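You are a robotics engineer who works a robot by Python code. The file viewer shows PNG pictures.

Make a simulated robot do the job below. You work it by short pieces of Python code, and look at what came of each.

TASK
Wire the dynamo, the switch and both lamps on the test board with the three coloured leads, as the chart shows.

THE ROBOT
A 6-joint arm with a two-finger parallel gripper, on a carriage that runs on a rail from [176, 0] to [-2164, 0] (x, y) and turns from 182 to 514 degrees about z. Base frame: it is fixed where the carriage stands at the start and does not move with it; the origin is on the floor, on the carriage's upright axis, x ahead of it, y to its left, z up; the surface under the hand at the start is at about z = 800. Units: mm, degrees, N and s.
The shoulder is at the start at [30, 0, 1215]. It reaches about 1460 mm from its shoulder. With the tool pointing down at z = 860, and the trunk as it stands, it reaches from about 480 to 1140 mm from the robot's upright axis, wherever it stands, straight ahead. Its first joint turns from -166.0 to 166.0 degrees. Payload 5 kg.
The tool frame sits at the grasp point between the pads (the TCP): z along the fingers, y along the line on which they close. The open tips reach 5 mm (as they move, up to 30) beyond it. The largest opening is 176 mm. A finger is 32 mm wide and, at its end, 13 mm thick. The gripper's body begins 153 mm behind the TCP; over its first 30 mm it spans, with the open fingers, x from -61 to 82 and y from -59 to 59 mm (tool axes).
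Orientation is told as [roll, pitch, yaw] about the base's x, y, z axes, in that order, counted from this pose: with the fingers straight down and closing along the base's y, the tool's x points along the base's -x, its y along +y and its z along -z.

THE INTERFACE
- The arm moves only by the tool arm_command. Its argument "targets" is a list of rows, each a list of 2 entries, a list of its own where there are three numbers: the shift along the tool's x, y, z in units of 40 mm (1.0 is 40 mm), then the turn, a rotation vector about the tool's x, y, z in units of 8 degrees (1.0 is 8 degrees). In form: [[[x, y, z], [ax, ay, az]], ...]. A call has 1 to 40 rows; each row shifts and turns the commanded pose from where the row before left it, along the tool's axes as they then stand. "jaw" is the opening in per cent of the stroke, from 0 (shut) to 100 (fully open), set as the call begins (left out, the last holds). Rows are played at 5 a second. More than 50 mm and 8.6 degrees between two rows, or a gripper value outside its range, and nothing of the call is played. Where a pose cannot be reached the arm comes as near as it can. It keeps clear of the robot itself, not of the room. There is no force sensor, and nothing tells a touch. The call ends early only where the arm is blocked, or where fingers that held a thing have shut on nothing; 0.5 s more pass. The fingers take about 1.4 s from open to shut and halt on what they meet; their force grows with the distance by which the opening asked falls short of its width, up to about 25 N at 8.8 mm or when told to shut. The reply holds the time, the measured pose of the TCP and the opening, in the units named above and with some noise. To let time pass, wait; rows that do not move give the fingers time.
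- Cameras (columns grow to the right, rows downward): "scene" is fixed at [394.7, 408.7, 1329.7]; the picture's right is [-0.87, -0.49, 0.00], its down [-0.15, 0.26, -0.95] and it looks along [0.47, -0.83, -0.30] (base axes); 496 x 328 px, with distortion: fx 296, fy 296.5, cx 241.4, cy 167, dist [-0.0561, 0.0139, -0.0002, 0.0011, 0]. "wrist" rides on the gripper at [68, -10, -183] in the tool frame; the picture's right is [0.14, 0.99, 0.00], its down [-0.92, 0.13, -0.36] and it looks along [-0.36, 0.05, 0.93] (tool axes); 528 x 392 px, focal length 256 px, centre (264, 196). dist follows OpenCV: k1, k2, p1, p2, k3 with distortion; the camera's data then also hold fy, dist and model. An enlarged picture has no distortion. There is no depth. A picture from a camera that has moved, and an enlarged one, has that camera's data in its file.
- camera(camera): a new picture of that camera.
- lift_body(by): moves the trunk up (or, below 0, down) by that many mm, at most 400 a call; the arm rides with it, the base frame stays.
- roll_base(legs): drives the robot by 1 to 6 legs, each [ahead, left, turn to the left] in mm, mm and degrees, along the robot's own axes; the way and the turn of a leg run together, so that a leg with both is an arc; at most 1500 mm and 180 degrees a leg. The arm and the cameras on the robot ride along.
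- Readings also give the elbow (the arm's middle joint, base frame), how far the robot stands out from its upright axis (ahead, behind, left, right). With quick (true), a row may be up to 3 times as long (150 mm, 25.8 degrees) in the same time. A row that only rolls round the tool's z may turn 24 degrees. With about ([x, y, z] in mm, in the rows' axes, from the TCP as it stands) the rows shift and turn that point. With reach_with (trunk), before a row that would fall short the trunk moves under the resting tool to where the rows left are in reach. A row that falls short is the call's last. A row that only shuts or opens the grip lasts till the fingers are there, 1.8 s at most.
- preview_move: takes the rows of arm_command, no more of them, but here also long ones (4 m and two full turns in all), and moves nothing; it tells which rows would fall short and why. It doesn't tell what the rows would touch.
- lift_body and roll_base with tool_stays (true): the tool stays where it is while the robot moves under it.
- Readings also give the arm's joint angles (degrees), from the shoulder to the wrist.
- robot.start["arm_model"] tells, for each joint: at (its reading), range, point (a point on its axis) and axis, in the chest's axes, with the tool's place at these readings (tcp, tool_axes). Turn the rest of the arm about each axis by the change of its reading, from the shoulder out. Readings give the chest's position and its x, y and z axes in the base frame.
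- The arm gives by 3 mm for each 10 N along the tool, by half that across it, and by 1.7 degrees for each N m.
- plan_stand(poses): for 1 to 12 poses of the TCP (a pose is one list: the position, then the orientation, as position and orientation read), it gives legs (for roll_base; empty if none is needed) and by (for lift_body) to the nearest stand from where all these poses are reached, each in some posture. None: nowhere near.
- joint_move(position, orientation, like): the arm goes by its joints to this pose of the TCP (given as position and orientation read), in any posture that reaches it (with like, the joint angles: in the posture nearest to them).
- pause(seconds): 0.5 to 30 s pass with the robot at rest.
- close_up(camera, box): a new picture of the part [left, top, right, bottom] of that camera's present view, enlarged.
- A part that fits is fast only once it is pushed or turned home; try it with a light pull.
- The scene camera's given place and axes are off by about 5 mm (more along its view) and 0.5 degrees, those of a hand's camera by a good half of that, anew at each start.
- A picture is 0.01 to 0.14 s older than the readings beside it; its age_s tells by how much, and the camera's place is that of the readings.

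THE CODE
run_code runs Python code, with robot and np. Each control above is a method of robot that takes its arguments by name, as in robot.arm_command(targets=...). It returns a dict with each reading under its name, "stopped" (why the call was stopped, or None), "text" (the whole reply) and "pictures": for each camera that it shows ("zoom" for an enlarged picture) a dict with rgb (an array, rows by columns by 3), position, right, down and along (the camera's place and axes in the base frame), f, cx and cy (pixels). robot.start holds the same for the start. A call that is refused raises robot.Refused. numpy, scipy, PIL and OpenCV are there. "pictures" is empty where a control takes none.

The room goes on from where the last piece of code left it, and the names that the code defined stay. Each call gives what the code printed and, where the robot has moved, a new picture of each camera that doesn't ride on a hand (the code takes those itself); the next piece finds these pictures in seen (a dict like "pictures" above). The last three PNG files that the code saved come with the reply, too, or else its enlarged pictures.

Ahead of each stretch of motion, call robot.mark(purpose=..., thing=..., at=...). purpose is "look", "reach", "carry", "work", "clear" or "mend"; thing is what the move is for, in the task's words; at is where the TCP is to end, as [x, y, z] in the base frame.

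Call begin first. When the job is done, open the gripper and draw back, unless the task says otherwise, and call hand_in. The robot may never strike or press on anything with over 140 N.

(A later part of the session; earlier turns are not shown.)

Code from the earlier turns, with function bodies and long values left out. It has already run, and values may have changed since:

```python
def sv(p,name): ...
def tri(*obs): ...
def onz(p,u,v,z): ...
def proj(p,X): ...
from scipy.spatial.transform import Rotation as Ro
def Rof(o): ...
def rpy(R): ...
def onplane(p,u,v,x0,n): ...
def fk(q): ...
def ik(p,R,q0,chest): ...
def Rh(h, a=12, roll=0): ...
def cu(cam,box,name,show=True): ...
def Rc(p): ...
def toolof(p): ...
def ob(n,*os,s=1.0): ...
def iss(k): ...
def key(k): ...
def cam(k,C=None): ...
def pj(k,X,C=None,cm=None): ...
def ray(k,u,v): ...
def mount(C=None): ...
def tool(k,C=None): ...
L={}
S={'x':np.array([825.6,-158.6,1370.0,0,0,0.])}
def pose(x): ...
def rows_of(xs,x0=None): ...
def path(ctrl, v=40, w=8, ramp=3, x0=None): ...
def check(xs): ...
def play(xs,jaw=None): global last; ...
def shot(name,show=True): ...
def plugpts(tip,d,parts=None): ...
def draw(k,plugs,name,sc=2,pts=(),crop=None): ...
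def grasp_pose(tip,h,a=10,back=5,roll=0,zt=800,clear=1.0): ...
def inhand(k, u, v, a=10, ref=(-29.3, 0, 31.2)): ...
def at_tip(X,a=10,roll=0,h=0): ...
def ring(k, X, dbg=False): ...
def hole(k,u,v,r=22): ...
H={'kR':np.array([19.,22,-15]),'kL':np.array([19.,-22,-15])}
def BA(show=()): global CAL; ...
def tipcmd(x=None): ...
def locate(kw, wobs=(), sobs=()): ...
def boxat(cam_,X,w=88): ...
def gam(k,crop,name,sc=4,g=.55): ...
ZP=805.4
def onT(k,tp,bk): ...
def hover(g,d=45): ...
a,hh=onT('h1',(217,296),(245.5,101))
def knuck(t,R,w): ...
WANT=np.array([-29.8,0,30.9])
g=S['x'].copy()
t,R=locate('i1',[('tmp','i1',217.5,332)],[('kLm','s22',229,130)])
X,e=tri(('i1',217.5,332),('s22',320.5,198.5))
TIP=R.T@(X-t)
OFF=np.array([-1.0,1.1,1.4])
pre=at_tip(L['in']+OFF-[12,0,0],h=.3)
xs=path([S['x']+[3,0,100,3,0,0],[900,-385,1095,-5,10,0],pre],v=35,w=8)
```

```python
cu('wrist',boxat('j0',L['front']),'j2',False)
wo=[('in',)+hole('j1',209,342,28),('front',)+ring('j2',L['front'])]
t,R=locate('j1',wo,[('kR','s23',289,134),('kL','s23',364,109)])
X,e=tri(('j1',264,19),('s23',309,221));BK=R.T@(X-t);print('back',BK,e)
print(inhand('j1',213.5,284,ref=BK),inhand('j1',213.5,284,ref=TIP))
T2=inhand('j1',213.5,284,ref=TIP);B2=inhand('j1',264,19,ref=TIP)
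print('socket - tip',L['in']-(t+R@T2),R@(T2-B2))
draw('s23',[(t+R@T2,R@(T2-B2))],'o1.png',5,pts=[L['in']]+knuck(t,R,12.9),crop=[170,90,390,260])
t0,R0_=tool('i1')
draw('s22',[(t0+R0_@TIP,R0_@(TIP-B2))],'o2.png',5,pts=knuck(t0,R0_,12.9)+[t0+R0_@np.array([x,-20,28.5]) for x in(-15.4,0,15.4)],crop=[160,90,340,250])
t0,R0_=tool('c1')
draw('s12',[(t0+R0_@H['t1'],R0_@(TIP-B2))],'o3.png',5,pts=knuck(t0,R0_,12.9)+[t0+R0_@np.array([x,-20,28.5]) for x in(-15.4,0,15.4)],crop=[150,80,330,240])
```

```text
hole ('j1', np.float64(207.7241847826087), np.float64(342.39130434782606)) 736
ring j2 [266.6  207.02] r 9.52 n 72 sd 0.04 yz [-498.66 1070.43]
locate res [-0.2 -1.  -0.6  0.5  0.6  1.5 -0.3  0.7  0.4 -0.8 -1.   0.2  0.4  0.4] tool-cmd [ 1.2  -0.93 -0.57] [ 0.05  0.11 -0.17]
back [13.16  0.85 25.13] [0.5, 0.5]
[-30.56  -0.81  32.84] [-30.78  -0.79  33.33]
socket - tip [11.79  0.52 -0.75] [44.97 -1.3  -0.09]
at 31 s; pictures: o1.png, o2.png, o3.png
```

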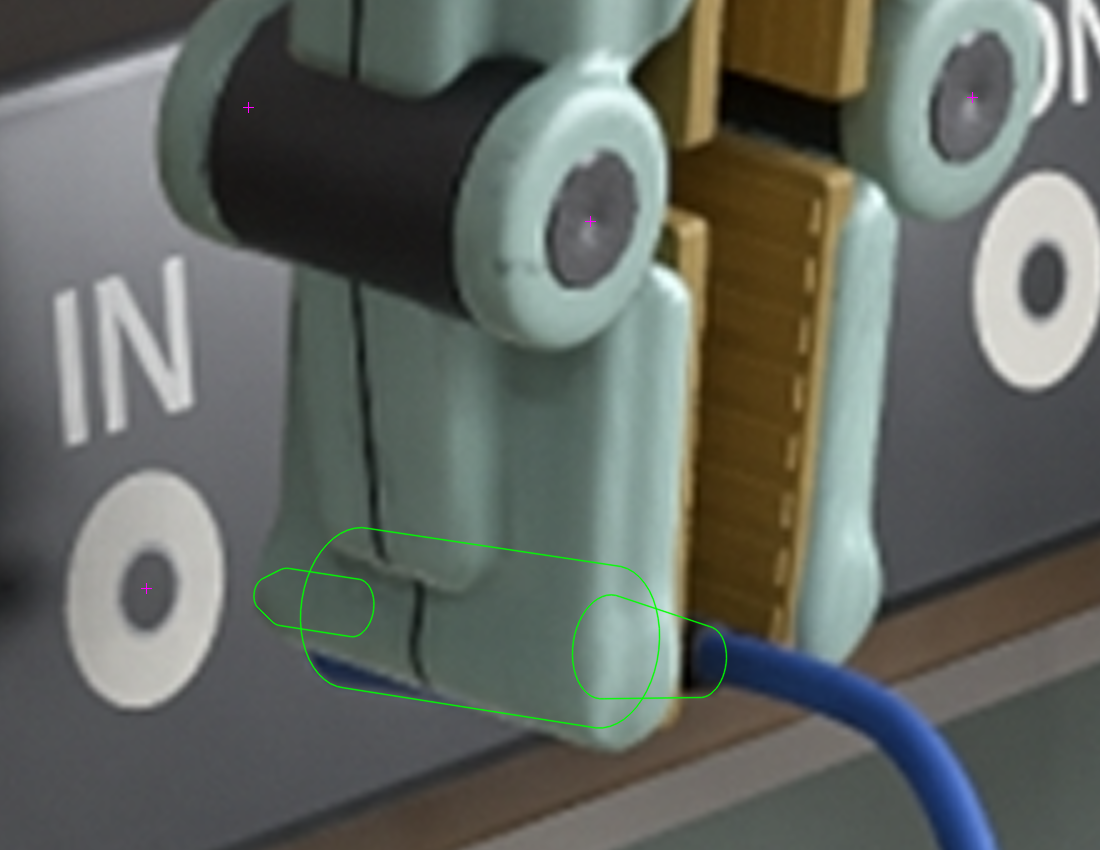

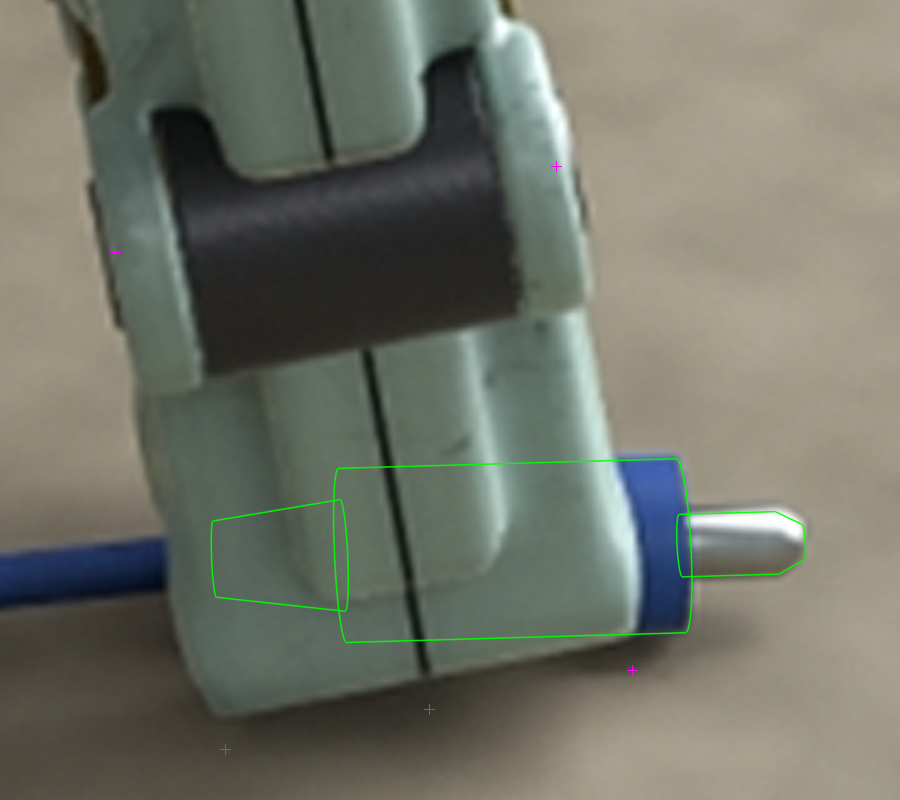

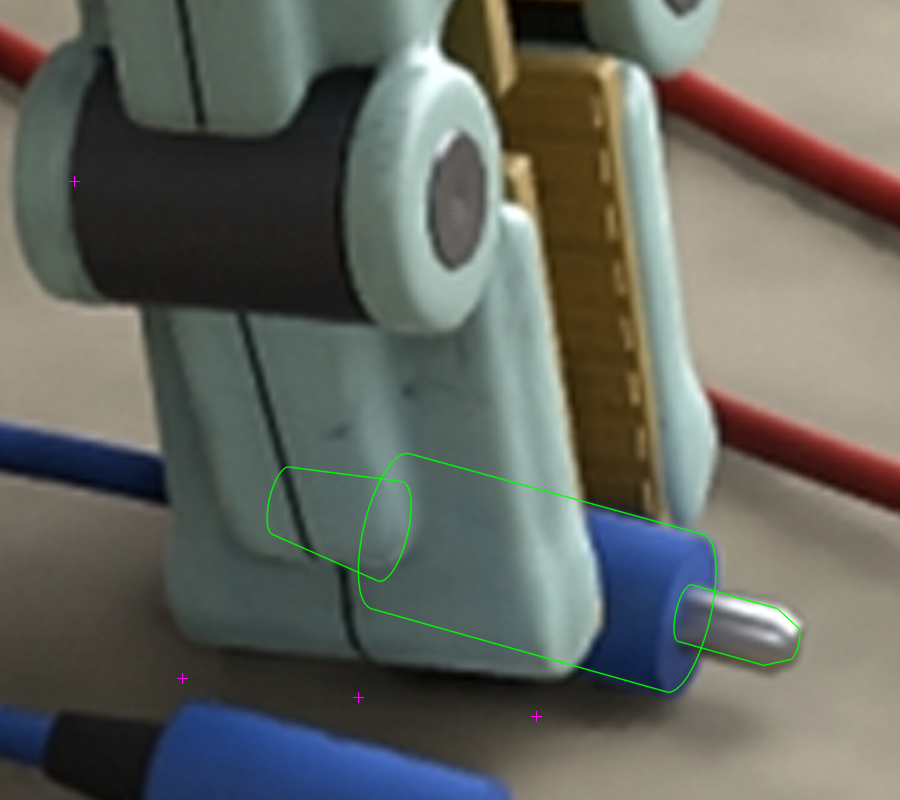

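```python
TIP=np.array([-30.65,-0.8,33.05])
def insert(dlt,h,a=10,roll=0,over=11.4):
    s=tipcmd()+dlt
    return [at_tip(s+[d,0,0],a,roll,h) for d in (-min(dlt[0]-2.5,8.5),-5,-2.5,0,3,6,9,over)]
d=L['in']-(t+R@TIP);print(d)
xs=insert(d,1.6)
robot.mark(purpose='work',thing='blue plug into switch IN',at=xs[-1][:3].tolist())
play(xs)
shot('k0',False)
cu('wrist',[222,155,310,221],'k1')
cu('scene',boxat('scene',L['in']+[-25,0,20],55),'s24')
cu('wrist',boxat('k0',L['front']),'k2',False)
gam('k1',[160,200,310,340],'o1.png')
```

```text
[11.96  0.53 -1.01]
t 33.5 stopped None cmd [1051.39 -379.36 1095.46    1.6    10.      0.  ] dp [-2.59 -1.74  1.64] dr [ 0.18  0.51 -0.07] grip 12.9 q [25.7, 42.5, 0.0, 83.3, 6.2, 45.9, -31.3] chest z 1214.9
k0 cam-tool minus cmd [-2.38 -0.81 -0.89] [0.14 0.38 0.04]
at 33 s; pictures: scene, k1.png, s24.png, o1.png
```

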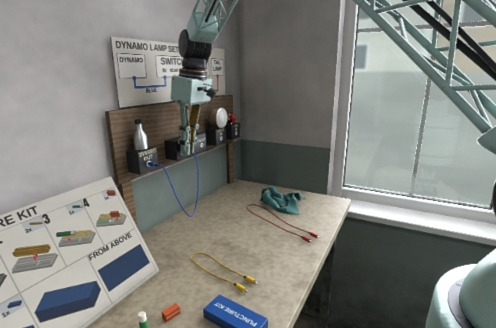

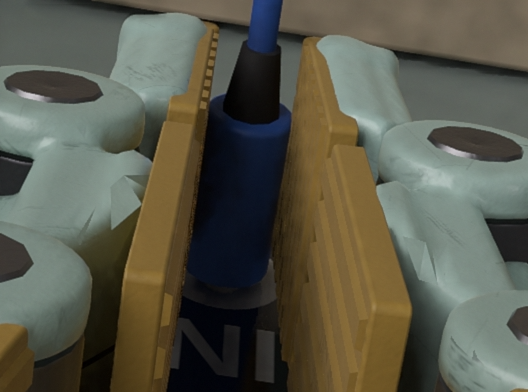

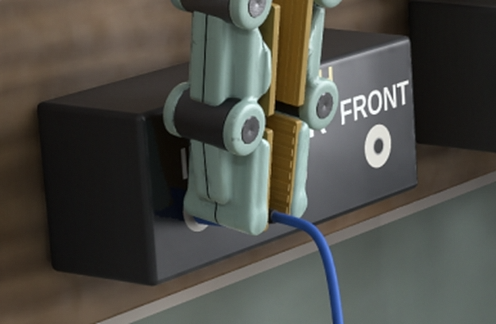

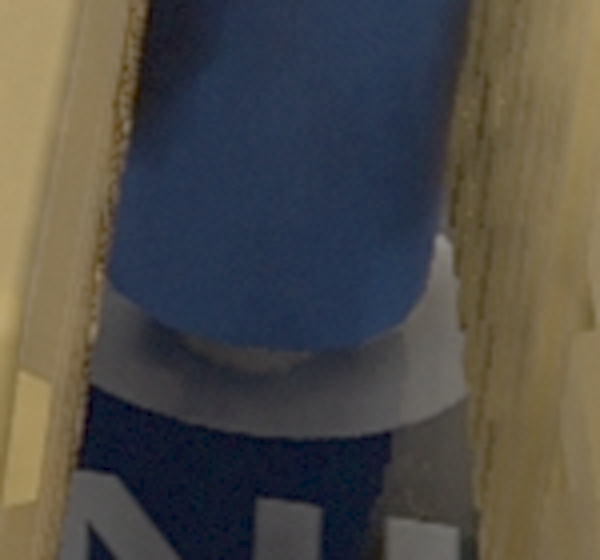

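```python
t,R=locate('k1',[('front',)+ring('k2',L['front'])],[('kR','s24',250,130),('kL','s24',325,105)])
print('socket - tip',L['in']-(t+R@TIP))
x=S['x']+[2.2,0,0,0,0,0]
robot.mark(purpose='work',thing='blue plug into switch IN',at=x[:3].tolist())
play([x])
shot('l0',False)
cu('wrist',[222,155,310,221],'l1')
cu('scene',boxat('scene',L['in']+[-25,0,20],55),'s25')
cu('wrist',boxat('l0',L['front']),'l2',False)
gam('l1',[160,200,310,340],'o1.png')
```

```text
ring k2 [271.84 197.42] r 9.61 n 72 sd 0.04 yz [-499.27 1067.58]
locate res [-0.3  0.1 -0.8  0.1 -0.3  0.3 -0.1 -0.1  0.4 -0.1 -0.1  0.4] tool-cmd [-2.69 -1.26 -0.21] [ 0.12  0.39 -0.01]
socket - tip [-7.37  0.2  -0.2 ]
t 34.0 stopped None cmd [1053.59 -379.36 1095.46    1.6    10.      0.  ] dp [-0.69 -1.54  1.04] dr [ 0.18  0.61 -0.07] grip 12.9 q [25.6, 42.7, 0.0, 82.9, 6.1, 46.2, -31.1] chest z 1214.9
l0 cam-tool minus cmd [-2.36 -0.71  0.66] [ 0.04  0.51 -0.02]
at 34 s; pictures: scene, l1.png, s25.png, o1.png
```

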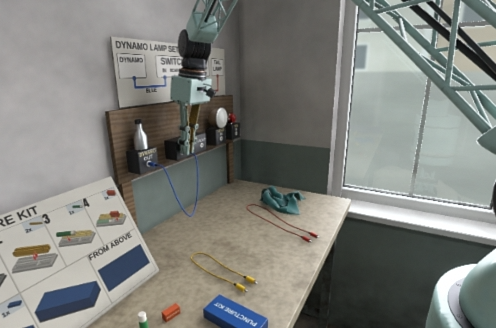

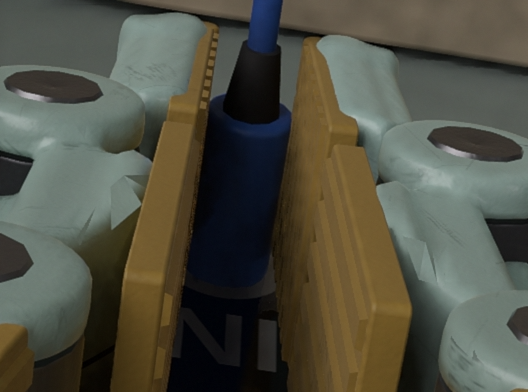

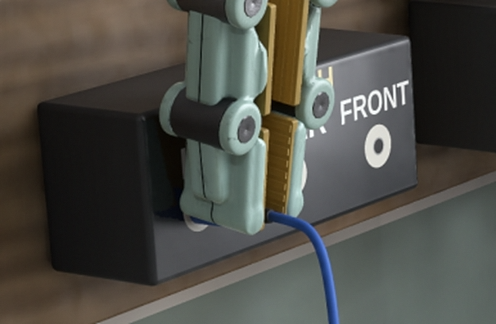

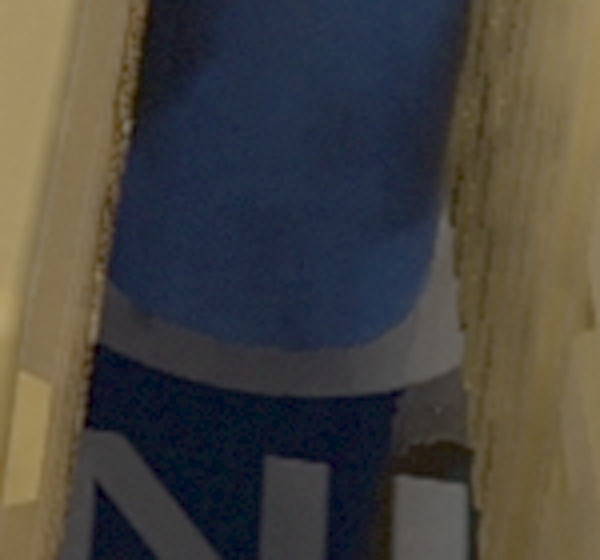

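```python
t,R=locate('l1',[('front',)+ring('l2',L['front'])],[('kR','s25',247,129.5),('kL','s25',322,104.5)])
print('socket - tip',L['in']-(t+R@TIP))
x=S['x']+[-5.4,0,0,0,0,0]
robot.mark(purpose='work',thing='blue plug in switch IN, light pull',at=x[:3].tolist())
play(path([x],v=3,ramp=1))
shot('m0',False)
cu('wrist',[222,155,310,221],'m1',False)
cu('wrist',boxat('m0',L['dyn']+[-12,0,0],70),'m2')
cu('wrist',[0,150,110,330],'m3')
gam('m1',[160,200,310,340],'o1.png')
```

```text
ring l2 [263.99 204.72] r 9.6 n 72 sd 0.04 yz [-499.06 1069.77]
locate res [-0.2 -1.2  0.1  0.3  0.2 -0.4  0.1  0.2 -0.3 -0.3 -0.8  0.1] tool-cmd [-3.37 -1.   -0.04] [0.03 0.54 0.02]
socket - tip [-8.82 -0.03 -0.26]
t 34.7 stopped None cmd [1048.19 -379.36 1095.46    1.6    10.      0.  ] dp [ 4.31 -1.34  0.64] dr [-0.09 -0.3  -0.22] grip 12.9 q [25.7, 42.2, 0.0, 84.0, 6.6, 44.6, -31.5] chest z 1214.5
m0 cam-tool minus cmd [ 3.14 -0.47  1.24] [-0.08 -0.36 -0.14]
at 35 s; pictures: scene, m2.png, m3.png, o1.png
```

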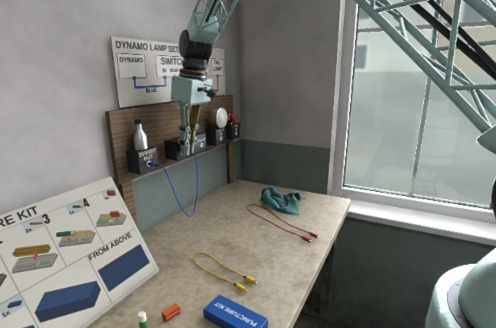

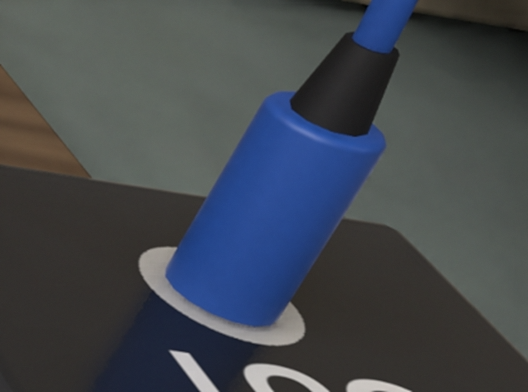

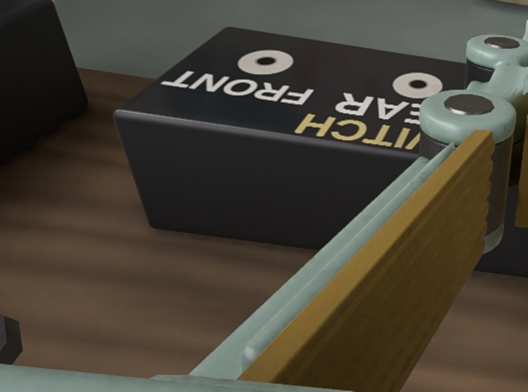

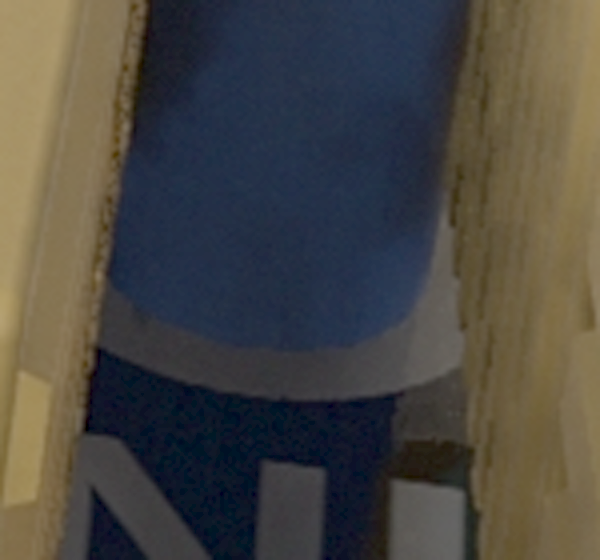

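```python
cu('scene',boxat('scene',[620,-465,805],55),'s26',False)
print(pj('s26',L['rAt']),pj('s26',L['rAb']))
h=np.degrees(np.arctan2(*(L['rAt']-L['rAb'])[[1,0]]))-360
def gpose(tp,h,a=10,roll=0,want=WANT):
    return np.r_[np.array([tp[0],tp[1],ZP])-Rh(h,a,roll)@want+[-.8,1.1,0],h,a,roll]
g=gpose(L['rAt'],h);hv=hover(g,35);print(g)
x0=S['x']+[1.5,0,0,0,0,0]
xs=path([x0+[-10,0,55,0,0,0],[730,-470,1100,h*.8,10,0],hv],v=40,w=8,x0=x0);check(xs)
robot.mark(purpose='clear',thing='blue plug in switch IN',at=(x0[:3]+[-10,0,45]).tolist())
play([x0],jaw=16)
robot.mark(purpose='reach',thing='red lead, first plug',at=g[:3].tolist())
play(xs)
shot('n0',False)
cu('wrist',[215,130,320,209],'n1')
cu('scene',boxat('scene',[620,-475,840],55),'s27')
cu('scene',boxat('scene',L['in'],55),'s28')
```

```text
[332.93 167.3 ] [236.74 121.15]
[ 621.38 -487.27  830.66 -201.17   10.      0.  ]
28 rows; q min [ 25.76  32.56   0.    83.81 -14.43  28.17 -30.07] max [ 46.66  47.09   0.   114.08   6.12  45.84 162.89] err 0.0 every row is in reach
t 35.5 stopped None cmd [1049.69 -379.36 1095.46    1.6    10.      0.  ] dp [ 0.71 -0.84  1.64] dr [ 0.  -0.  -0.4] grip 27.7 q [25.7, 42.4, 0.0, 83.7, 6.4, 45.1, -31.2] chest z 1214.6
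t 41.6 stopped None cmd [ 627.05 -489.47  865.12 -201.17   10.      0.  ] dp [ 0.35 -0.23  2.38] dr [ 0.09 -0.04 -0.45] grip 27.7 q [46.8, 47.0, 0.0, 114.2, -8.8, 28.1, 162.7] chest z 1214.6
n0 cam-tool minus cmd [-0.58 -0.84  1.26] [ 0.06 -0.2  -0.36]
at 42 s; pictures: scene, n1.png, s27.png, s28.png
```

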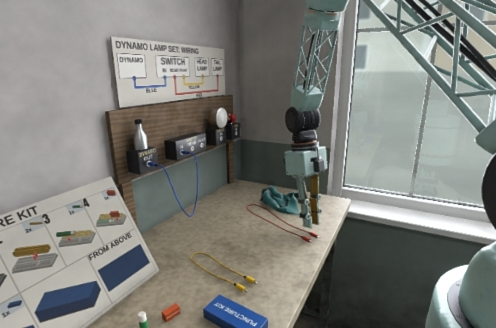

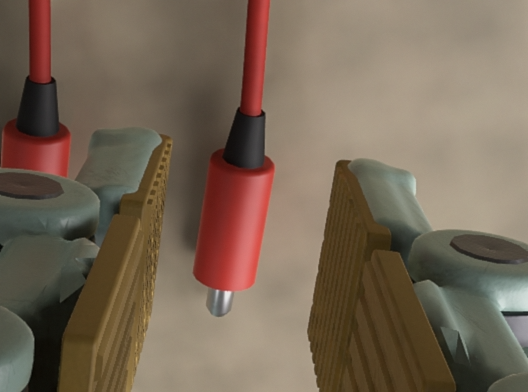

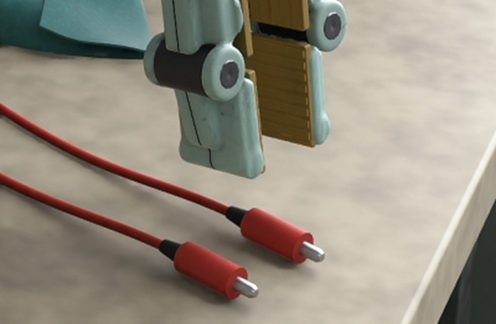

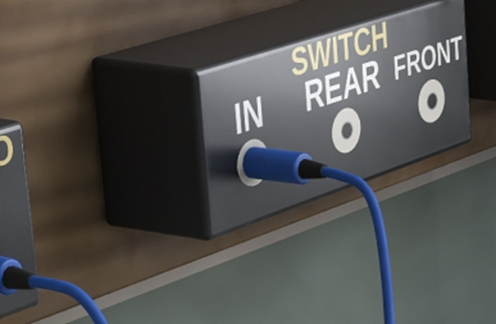

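```python
for n,sg in(('kR',1),('kL',-1)):
    H[n+'o']=H[n]+[0,sg*7.4,-.2];H[n+'fo']=H[n+'o']*[-1,1,1];H[n+'mo']=H[n+'o']*[0,1,1]
H['pRfo']=np.array([-15.4,15.3,28.4])
L['tmp']=onz('s27',324,258,ZP);L['tmp2']=onz('s27',228,212,ZP);print(L['tmp'],L['tmp2'],L['rAt'],L['rAb'])
t,R=locate('n1',[('tmp','n1',218.5,312),('tmp2','n1',251.5,112)],[('kLfo','s27',230,74),('kRfo','s27',332.5,26),('pRfo','s27',310,146)])
def descend(t,R,a,b,want=WANT):
    g=S['x'].copy();hh=np.degrees(np.arctan2(*(a-b)[[1,0]]));ht=np.degrees(np.arctan2(-R[0,1],R[1,1]));dh=(hh-ht+180)%360-180
    g[3]+=dh;g[:3]+=a-(t+Ro.from_euler('z',dh,degrees=True).as_matrix()@R@want);print('dh',dh,'g',g);return g
g=descend(t,R,L['tmp'],L['tmp2'])
```

```text
[ 589.39 -476.38  805.4 ] [ 632.43 -492.94  805.4 ] [ 589.81 -475.84  805.42] [ 631.86 -492.12  805.37]
locate res [ 0.7 -0.9  0.6 -0.1  1.1 -1.2  2.2  5.1 -1.7 -4.7 -0.2 -1.4 -2.  -0.8
  2.   0.1] tool-cmd [-0.44 -2.07  0.22] [ 0.02 -0.18 -0.17]
dh 0.29336016052900504 g [ 622.14 -486.79  830.53 -200.87   10.      0.  ]
at 42 s; pictures: none, as the robot has not moved
```

```python
g[:3]+=[0.6,-0.2,0]
robot.mark(purpose='reach',thing='red lead, first plug',at=g[:3].tolist())
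play(path([g],v=14,ramp=2))
play([g],jaw=0)
shot('p0',False)
cu('wrist',[222,152,310,218],'p1')
cu('scene',boxat('scene',[620,-475,830],55),'s29')
```

```text
t 42.7 stopped None cmd [ 622.74 -486.99  830.53 -200.87   10.      0.  ] dp [0.56 0.59 1.17] dr [ 0.09 -0.04 -0.04] grip 27.7 q [46.8, 49.8, 0.0, 114.5, -10.2, 25.2, 163.7] chest z 1214.5
t 43.4 stopped None cmd [ 622.74 -486.99  830.53 -200.87   10.      0.  ] dp [0.56 0.69 1.27] dr [ 0.06 -0.13 -0.04] grip 12.9 q [46.8, 49.8, 0.0, 114.5, -10.2, 25.1, 163.7] chest z 1214.6
p0 cam-tool minus cmd [1.81 0.45 0.44] [ 0.01  0.05 -0.01]
at 43 s; pictures: scene, p1.png, s29.png
```

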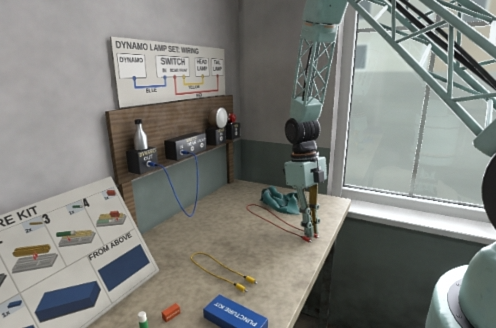

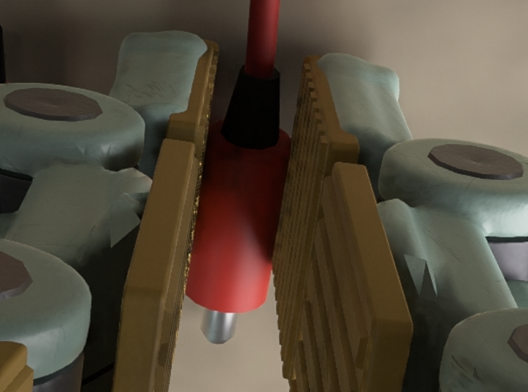

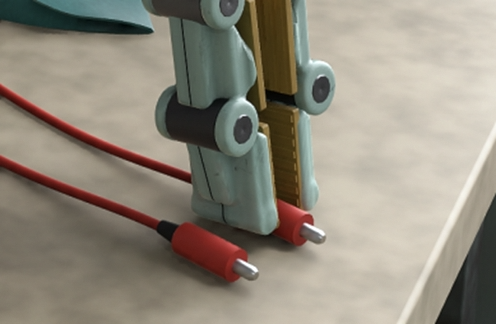

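```python
L['tmp']=onz('s29',323,238.5,ZP)
t,R=locate('p1',[('tmp','p1',217,339)],[('kLf','s29',243,129),('kRf','s29',321.5,88.5)])
X,e=tri(('p1',217,339),('s29',323,238.5));TIP=R.T@(X-t);TIP=inhand('p1',217,339,ref=TIP);print(TIP,e,inhand('p1',260,72,ref=TIP))
OFF=np.array([-1.1,1.1,0.4])
pre=at_tip(L['rear']+OFF-[12,0,0],h=.3)
xs=path([S['x']+[6,0,110,3,0,0],[860,-445,1100,-8,10,0],pre],v=35,w=8);check(xs)
robot.mark(purpose='carry',thing='red lead, first plug, to switch REAR',at=pre[:3].tolist())
play(xs)
shot('q0')
cu('wrist',[222,160,310,226],'q1')
cu('scene',boxat('scene',L['rear']+[-25,0,20],55),'s30')
```

```text
locate res [ 2.2  0.4 -0.3  0.7  0.4  0.  -0.5 -1.  -1.4  0.7 -2.2  1.1] tool-cmd [ 1.33 -1.91  0.67] [-0.05 -0.02  0.02]
[-31.19  -0.16  31.63] [0.1, 0.1] [13.09  0.1  23.82]
29 rows; q min [ 29.68  32.93   0.    82.32 -19.73  25.92 -34.42] max [ 46.66  48.86   0.   114.56   6.96  46.07 163.14] err 0.0 every row is in reach
t 49.7 stopped None cmd [1027.78 -439.08 1093.72    0.3    10.      0.  ] dp [ 0.12 -0.82  0.38] dr [-0.  -0.  -0.3] grip 12.9 q [29.7, 43.2, 0.0, 82.3, 6.9, 46.0, -34.3] chest z 1214.6
q0 cam-tool minus cmd [ 0.78 -0.85 -1.15] [ 0.03 -0.04 -0.25]
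at 50 s; pictures: scene, q0.png, q1.png, s30.png
```

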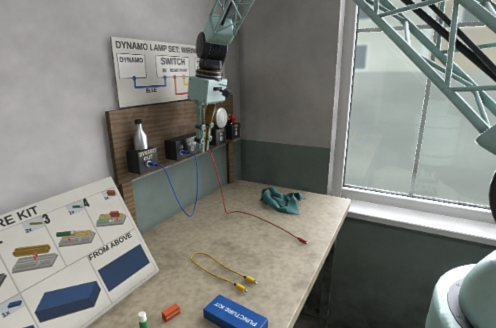

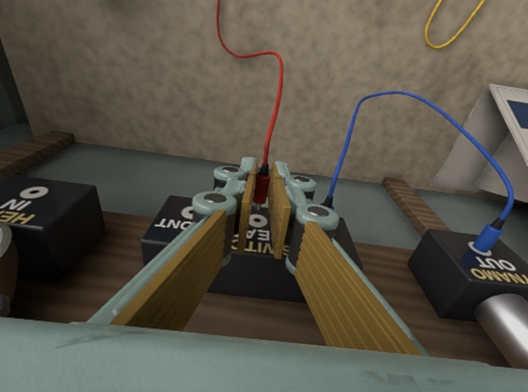

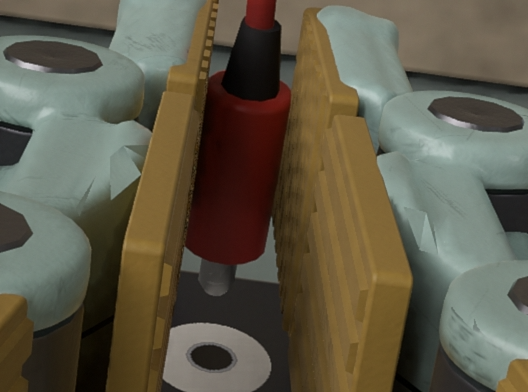

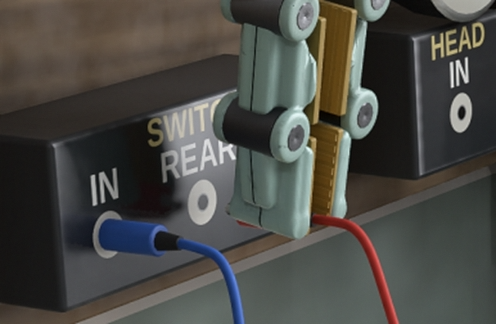

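```python
L['head']=onplane('s4',276,197,L['front'],[1,0,0]);L['tail']=onplane('s4',365,166,L['front'],[1,0,0]);print(L['head'],L['tail'])
cu('wrist',boxat('q0',L['head']),'q2',False)
cu('wrist',[0,165,120,325],'q3')
wo=[('rear',)+hole('q1',211,356,28)]
t,R=locate('q1',wo,[('kR','s30',296,138.5),('kL','s30',365,115)])
rh=ring('q2',L['head']);rs=ring('s30',L['head']);print('head',tri(rh,rs))
X,e=tri(('q1',260,24),('s30',315,219));BK=R.T@(X-t);print('back',BK,e)
T2=inhand('q1',216,291,ref=TIP);B2=inhand('q1',260,24,ref=TIP);print(T2,B2)
print('socket - tip',L['rear']-(t+R@T2),R@(T2-B2))
draw('s30',[(t+R@T2,R@(T2-B2)),(L['in']+[9.1,0,0],[1,0,0])],'o1.png',4,pts=[L['rear']]+knuck(t,R,12.9),crop=[80,90,390,270])
draw('s20',[(L['dyn']+[9.1,0,0],[1,0,0])],'o2.png',4,crop=[200,110,370,220])
```

```text
[1077.18 -639.48 1067.93] [1077.18 -769.94 1068.19]
hole ('q1', np.float64(211.54639175257734), np.float64(357.4484536082474)) 776
locate res [-0.7 -0.  -0.1 -0.2 -0.3 -0.1 -0.   0.2 -0.4 -0.5 -0.2  0.1] tool-cmd [ 0.9  -1.65 -1.04] [-0.   -0.08 -0.26]
ring q2 [206.45 195.38] r 9.63 n 72 sd 0.05 yz [-639.88 1068.04]
ring s30 [461.14 112.74] r 9.64 n 72 sd 0.06 yz [-639.65 1067.52]
head (array([1077.79, -640.63, 1067.27]), [0.0, 0.0])
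back [13.18  0.05 24.11] [0.1, 0.1]
[-31.12  -0.32  31.62] [13.16  0.09 23.81]
socket - tip [12.23  0.88  0.59] [44.97 -0.38  0.06]
at 50 s; pictures: q3.png, o1.png, o2.png
```

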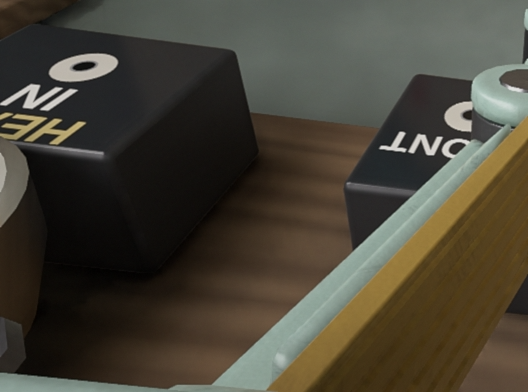

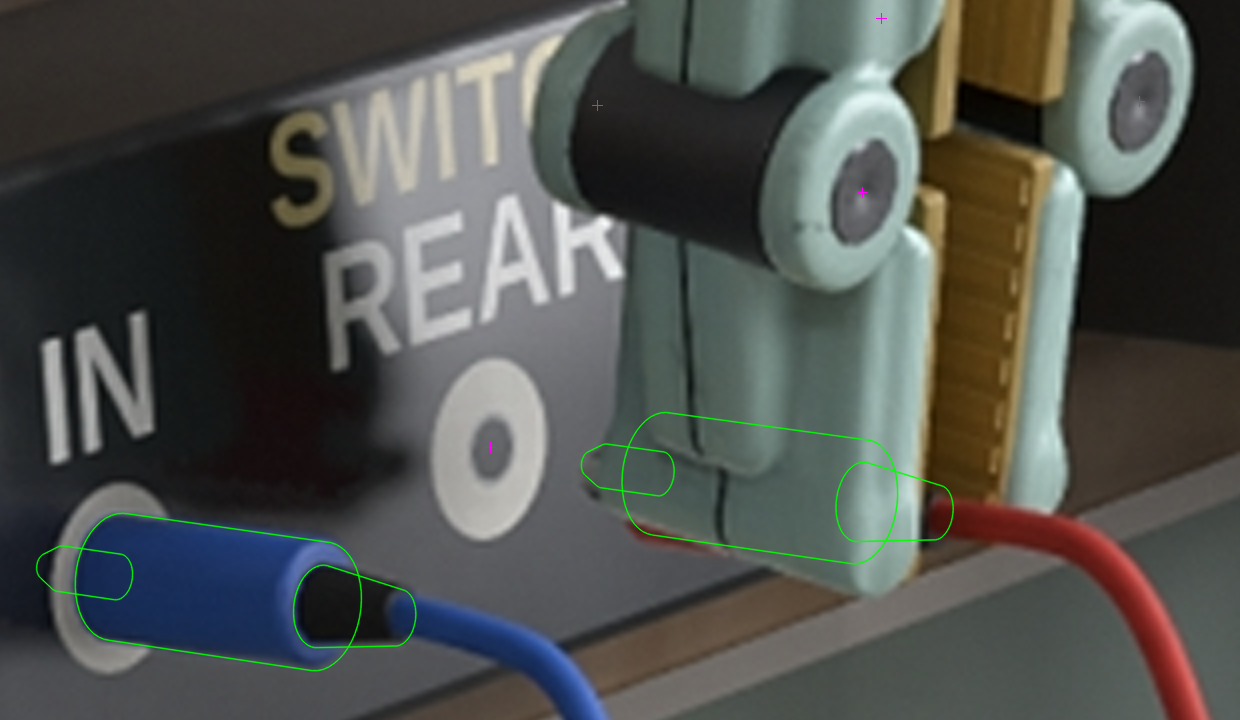

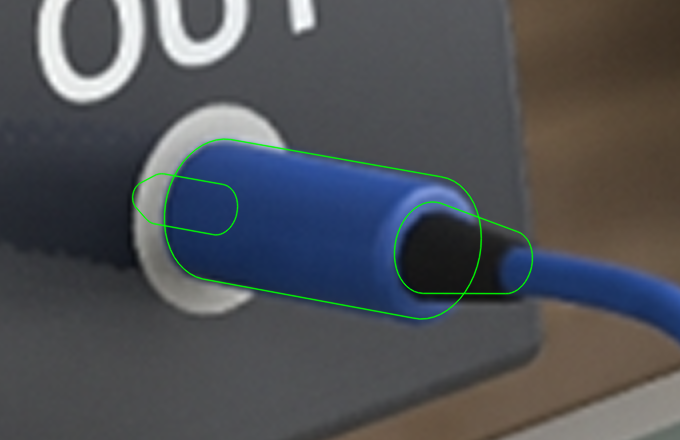

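```python
TIP=T2+[-.05,0,.15];L['head']=np.array([1077.4,-640.1,1067.6]);L['tail']=np.array([1077.5,-770.2,1067.6])
d=L['rear']-(t+R@TIP);print(d)
xs=insert(d,0.7,over=13.4);xs.insert(-1,(xs[-1]+xs[-2])/2)
robot.mark(purpose='work',thing='red plug into switch REAR',at=xs[-1][:3].tolist())
play(xs)
shot('r0',False)
cu('wrist',[222,155,310,221],'r1')
cu('scene',boxat('scene',L['rear']+[-25,0,20],55),'s31')
cu('wrist',boxat('r0',L['head']),'r2',False)
gam('r1',[160,200,310,340],'o1.png')
```

```text
[12.16  0.88  0.73]
t 51.7 stopped None cmd [1053.34 -438.46 1094.45    0.7    10.      0.  ] dp [-2.54 -0.84  1.05] dr [-0.1   0.5  -0.32] grip 12.9 q [28.9, 44.9, 0.0, 78.3, 6.1, 48.7, -33.0] chest z 1215.2
r0 cam-tool minus cmd [-3.31 -1.29  0.38] [-0.11  0.49 -0.37]
at 52 s; pictures: scene, r1.png, s31.png, o1.png
```

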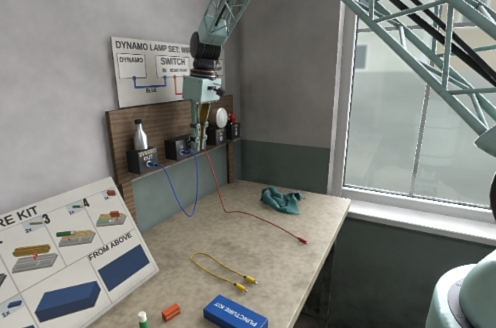

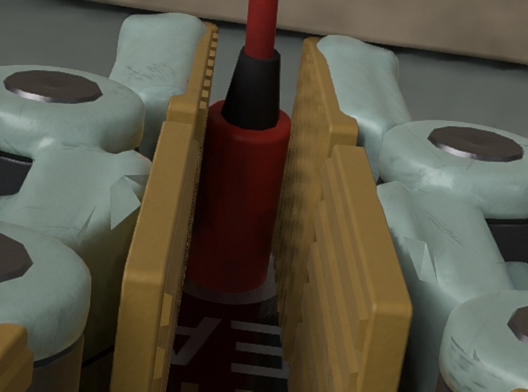

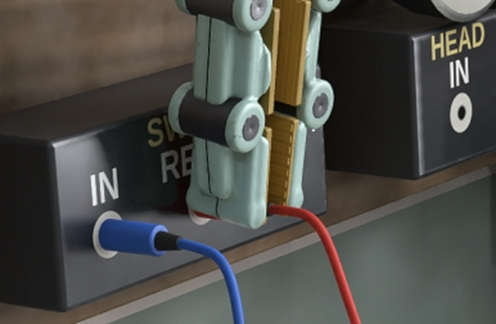

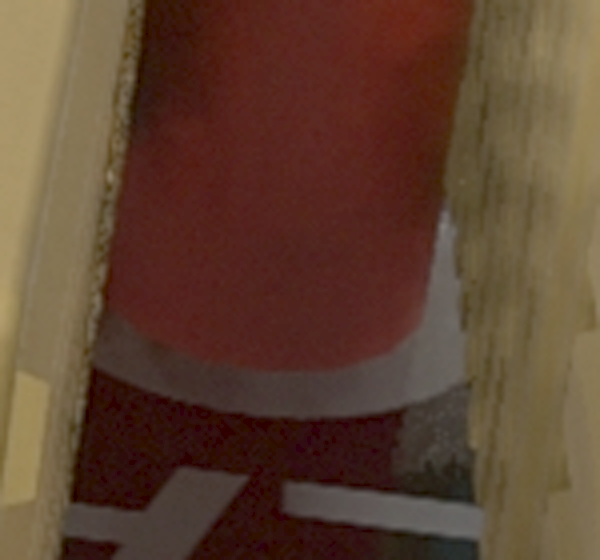

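```python
x=S['x']+[-5.5,0,0,0,0,0]
robot.mark(purpose='work',thing='red plug in switch REAR, light pull',at=x[:3].tolist())
play(path([x],v=3,ramp=1))
shot('t0',False)
cu('wrist',[222,155,310,221],'t1',False)
gam('t1',[160,200,310,340],'o1.png')
cu('scene',boxat('scene',[625,-445,805],55),'s32')
cu('scene',[185,150,335,260],'s33')
```

```text
t 52.4 stopped None cmd [1047.84 -438.46 1094.45    0.7    10.      0.  ] dp [ 2.66 -0.74  0.55] dr [-0.29 -0.1  -0.55] grip 12.9 q [29.0, 44.5, 0.0, 79.2, 6.5, 47.6, -33.4] chest z 1215.2
t0 cam-tool minus cmd [ 2.28 -1.28  0.94] [-0.21 -0.08 -0.37]
at 52 s; pictures: scene, o1.png, s32.png, s33.png
```

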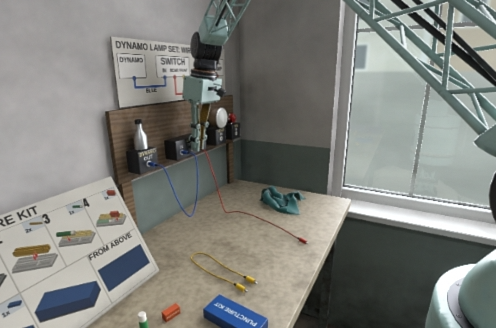

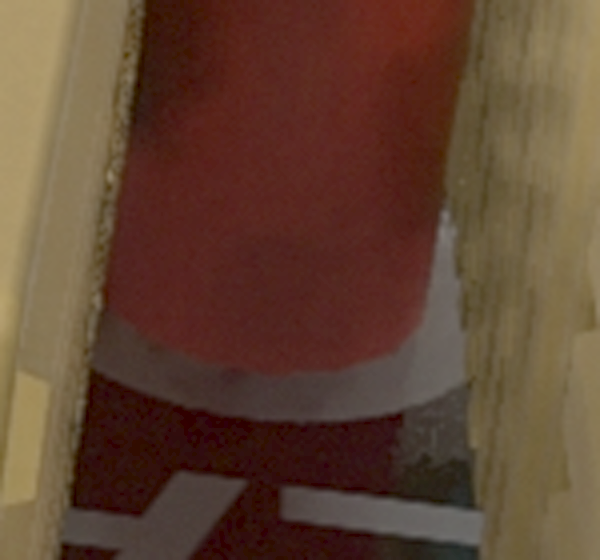

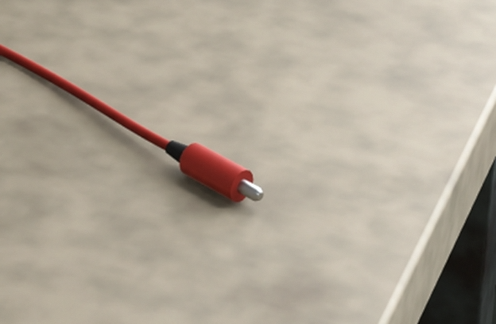

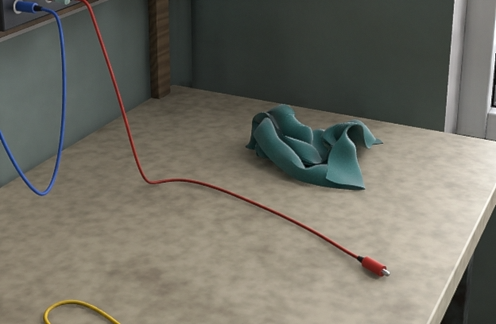

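```python
tp,h=onT('s32',(260,196),(170,147.5));h-=360
ch=np.array([170,-.5,1215])
for ro in(0,-1,-2,1,2):
    g=gpose(tp,h,roll=ro);print(ro,g,ik(*pose(g),np.array([46,50,0,114,-10,25,165.]),ch))
for ro in(0,10,15,20,-15):
    x=at_tip(L['tail']+[13,0,0],roll=ro);print(ro,x,ik(*pose(x),np.array([40,56,0,55,8,60,-43.]),ch))
for u,v in[(248,147),(281,170),(365,189),(382,142),(285,108)]: print(onz('s33',u,v,802))
```

```text
tip [ 612.06 -423.12  805.4 ] len 44.5 h 157.3
0 [ 643.29 -435.4   830.66 -202.68   10.      0.  ] (array([ 42.63,  49.19,   0.  , 117.27,  -8.66,  23.18, 168.3 ]), np.float64(2.2508035478782293e-13))
-1 [ 643.12 -435.81  830.65 -202.68   10.     -1.  ] (array([ 43.12,  49.26,   0.  , 116.99,  -6.39,  23.6 , 165.54]), np.float64(1.8344048533366348e-13))
-2 [ 642.95 -436.21  830.64 -202.68   10.     -2.  ] (array([ 43.6 ,  49.34,   0.  , 116.7 ,  -4.21,  24.07, 162.89]), np.float64(2.457105472893961e-13))
1 [ 643.46 -434.99  830.65 -202.68   10.      1.  ] (array([ 42.13,  49.14,   0.  , 117.54, -11.02,  22.81, 171.14]), np.float64(3.705341924380278e-13))
2 [ 643.63 -434.59  830.64 -202.68   10.      2.  ] (array([ 41.64,  49.09,   0.  , 117.81, -13.45,  22.5 , 174.06]), np.float64(2.5939434834066863e-13))
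0 [1054.29 -769.88 1093.47    0.     10.      0.  ] (array([ 44.01,  75.47,   0.  ,   9.44,   6.93,  87.61, -43.83]), np.float64(1.8935805378705646))
10 [1054.29 -774.38 1093.14    0.     10.     10.  ] (array([ 46.25,  75.96,   0.  ,   9.44,  14.25,  90.39, -44.22]), np.float64(30.093011078476334))
15 [1054.29 -776.59 1092.68    0.     10.     15.  ] (array([ 47.32,  76.33,   0.  ,   9.44,  17.84,  91.8 , -44.09]), np.float64(44.04769081314249))
20 [1054.29 -778.75 1092.02    0.     10.     20.  ] (array([ 48.36,  76.77,   0.  ,   9.44,  21.43,  93.21, -43.74]), np.float64(57.82261823097683))
-15 [1054.29 -763.19 1092.51    0.     10.    -15.  ] (array([ 40.4 ,  59.61,   0.  ,  47.52,  -5.68,  55.63, -39.22]), np.float64(1.5846222648846753e-12))
[ 902.85 -670.11  802.  ]
[ 827.2  -619.92  802.  ]
[ 703.96 -618.26  802.  ]
[ 731.42 -781.08  802.  ]
[ 917.39 -843.35  802.  ]
at 52 s; pictures: none, as the robot has not moved
```

```python
g=gpose(tp,h);hv=hover(g,35)
x0=S['x']+[1.3,0,0,0,0,0]
xs=path([x0+[-10,0,55,0,0,0],[740,-437,1100,h*.8,10,0],hv],v=40,w=8,x0=x0);check(xs)
robot.mark(purpose='clear',thing='red plug in switch REAR',at=(x0[:3]+[-10,0,45]).tolist())
play([x0],jaw=16)
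robot.mark(purpose='reach',thing='red lead, second plug',at=g[:3].tolist())
play(xs)
shot('u0',False)
cu('wrist',[215,130,320,209],'u1')
cu('scene',boxat('scene',[635,-430,840],55),'s34')
cu('scene',boxat('scene',L['rear'],55),'s35')
```

```text
28 rows; q min [ 28.99  33.1    0.    79.36 -14.3   26.42 -32.43] max [ 42.45  46.42   0.   116.78   6.37  48.3  167.3 ] err 0.0 every row is in reach
t 53.2 stopped None cmd [1049.14 -438.46 1094.45    0.7    10.      0.  ] dp [ 1.56 -0.54  1.25] dr [-0.29 -0.1  -0.55] grip 27.5 q [28.9, 44.5, 0.0, 79.3, 6.5, 47.5, -33.3] chest z 1215.3
t 59.4 stopped None cmd [ 648.9  -437.74  865.12 -202.68   10.      0.  ] dp [1.6  1.34 0.78] dr [ 0.18 -0.08 -0.56] grip 27.5 q [42.4, 46.3, 0.0, 116.9, -7.5, 26.5, 167.6] chest z 1215.3
u0 cam-tool minus cmd [1.15 1.41 0.42] [-0.02  0.1  -0.36]
at 59 s; pictures: scene, u1.png, s34.png, s35.png
```

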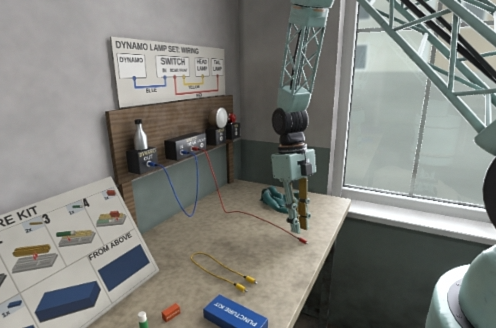

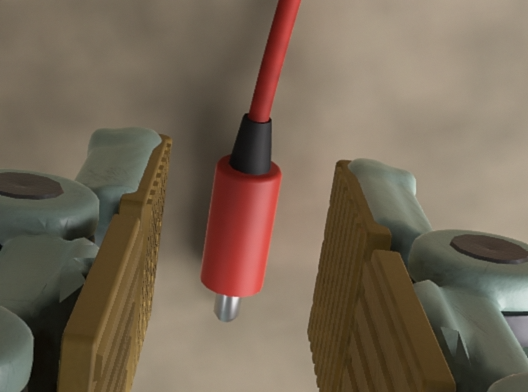

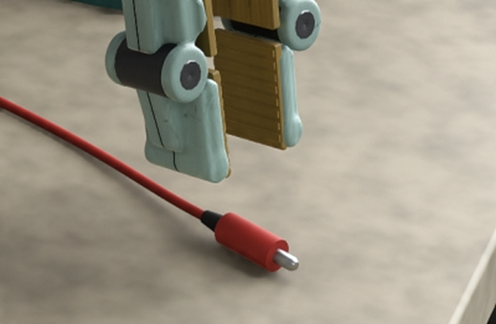

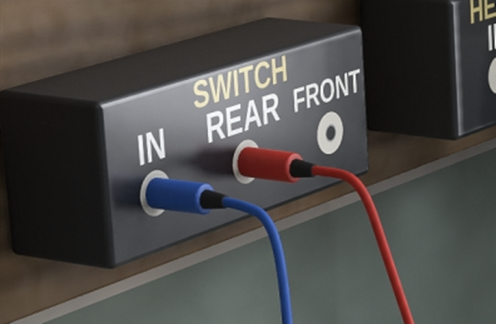

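```python
L['tmp']=onz('s34',295,265,ZP);L['tmp2']=onz('s34',205,216.5,ZP);print(L['tmp'],L['tmp2'])
t,R=locate('u1',[('tmp','u1',226,317),('tmp2','u1',259,118)],[('kLfo','s34',191.5,76),('kRfo','s34',305.5,25),('pRfo','s34',281,150)])
g=descend(t,R,onz('u1',226,317,ZP),onz('u1',259,118,ZP))
g[2]=np.clip(g[2],829.8,831)
assert np.linalg.norm(g[:2]-gpose(tp,h)[:2])<4
robot.mark(purpose='reach',thing='red lead, second plug',at=g[:3].tolist())
play(path([g],v=14,ramp=2))
play([g],jaw=0)
shot('v0',False)
cu('wrist',[222,152,310,218],'v1')
cu('scene',boxat('scene',[635,-430,830],55),'s36')
```

```text
[ 612.42 -423.79  805.4 ] [ 653.31 -440.89  805.4 ]
locate res [ 1.5 -0.2  0.2  0.7  1.2 -0.9  2.2 -0.3 -1.9  0.1 -0.2 -0.7 -2.3  0.5
  2.1  0.5] tool-cmd [ 0.97 -0.56 -0.08] [-0.11  0.02 -0.19]
dh -0.6369488177392952 g [ 643.33 -436.66  830.75 -203.31   10.      0.  ]
t 60.7 stopped None cmd [ 643.33 -436.66  830.75 -203.31   10.      0.  ] dp [1.67 1.36 2.05] dr [ 0.17  0.14 -0.3 ] grip 27.5 q [42.7, 49.1, 0.0, 117.2, -8.3, 23.6, 168.7] chest z 1215.3
t 61.4 stopped None cmd [ 643.33 -436.66  830.75 -203.31   10.      0.  ] dp [1.77 1.26 2.05] dr [ 0.17  0.14 -0.3 ] grip 12.9 q [42.7, 49.1, 0.0, 117.2, -8.3, 23.5, 168.7] chest z 1215.3
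v0 cam-tool minus cmd [1.21 0.36 2.6 ] [-0.02  0.1  -0.29]
at 61 s; pictures: scene, v1.png, s36.png
```

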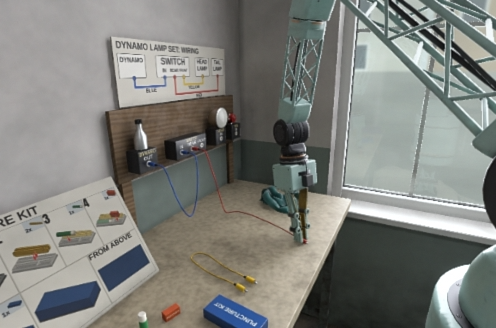

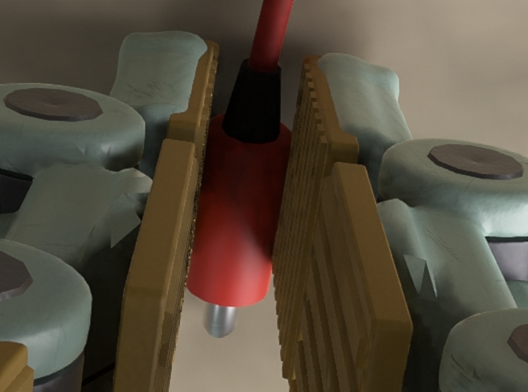

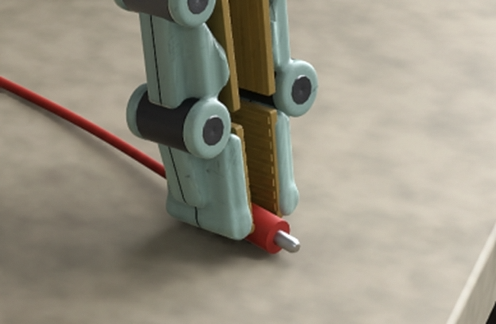

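```python
L['tmp']=onz('s36',295.5,246.5,ZP)
t,R=locate('v1',[('tmp','v1',218,332)],[('kLf','s36',212.5,131),('kRf','s36',301.5,89)])
X,e=tri(('v1',218,332),('s36',295.5,246.5));TIP=R.T@(X-t);TIP=inhand('v1',218,332,ref=TIP);print(TIP,e,inhand('v1',262,65,ref=TIP))
OFF=np.array([-1.1,1.2,0.2])
pre=at_tip(L['tail']+OFF-[13,0,0],h=.5,roll=-10)
xs=path([S['x']+[6,0,130,3,0,0],[810,-540,1130,-80,10,-2],[935,pre[1],1100,-2,10,-10],pre],v=35,w=8);check(xs)
robot.mark(purpose='carry',thing='red lead, second plug, to tail lamp IN',at=pre[:3].tolist())
play(xs)
shot('y0')
cu('wrist',[222,160,310,226],'y1')
cu('scene',boxat('scene',L['tail']+[-25,0,20],55),'s37')
```

```text
locate res [ 1.1 -0.7  0.7  1.1  0.1  0.  -0.6 -1.  -1.3 -0.2 -2.   1.3] tool-cmd [ 1.52 -0.87  1.35] [-0.06 -0.03 -0.29]
[-30.34  -0.13  32.39] [0.1, 0.1] [13.92  0.26 24.59]
31 rows; q min [ 37.9   34.69   0.    47.22 -15.11  24.19 -43.81] max [ 44.06  59.34   0.   117.18  -0.42  59.34 168.04] err 0.0 every row is in reach
t 68.1 stopped None cmd [1027.85 -764.56 1094.      0.5    10.    -10.  ] dp [-0.25  0.76 -0.4 ] dr [-0.15  0.04 -0.48] grip 12.9 q [42.5, 59.0, 0.0, 47.9, -0.7, 58.9, -43.3] chest z 1215.3
y0 cam-tool minus cmd [-0.52 -1.15  0.81] [-0.25 -0.04 -0.25]
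at 69 s; pictures: scene, y0.png, y1.png, s37.png
```

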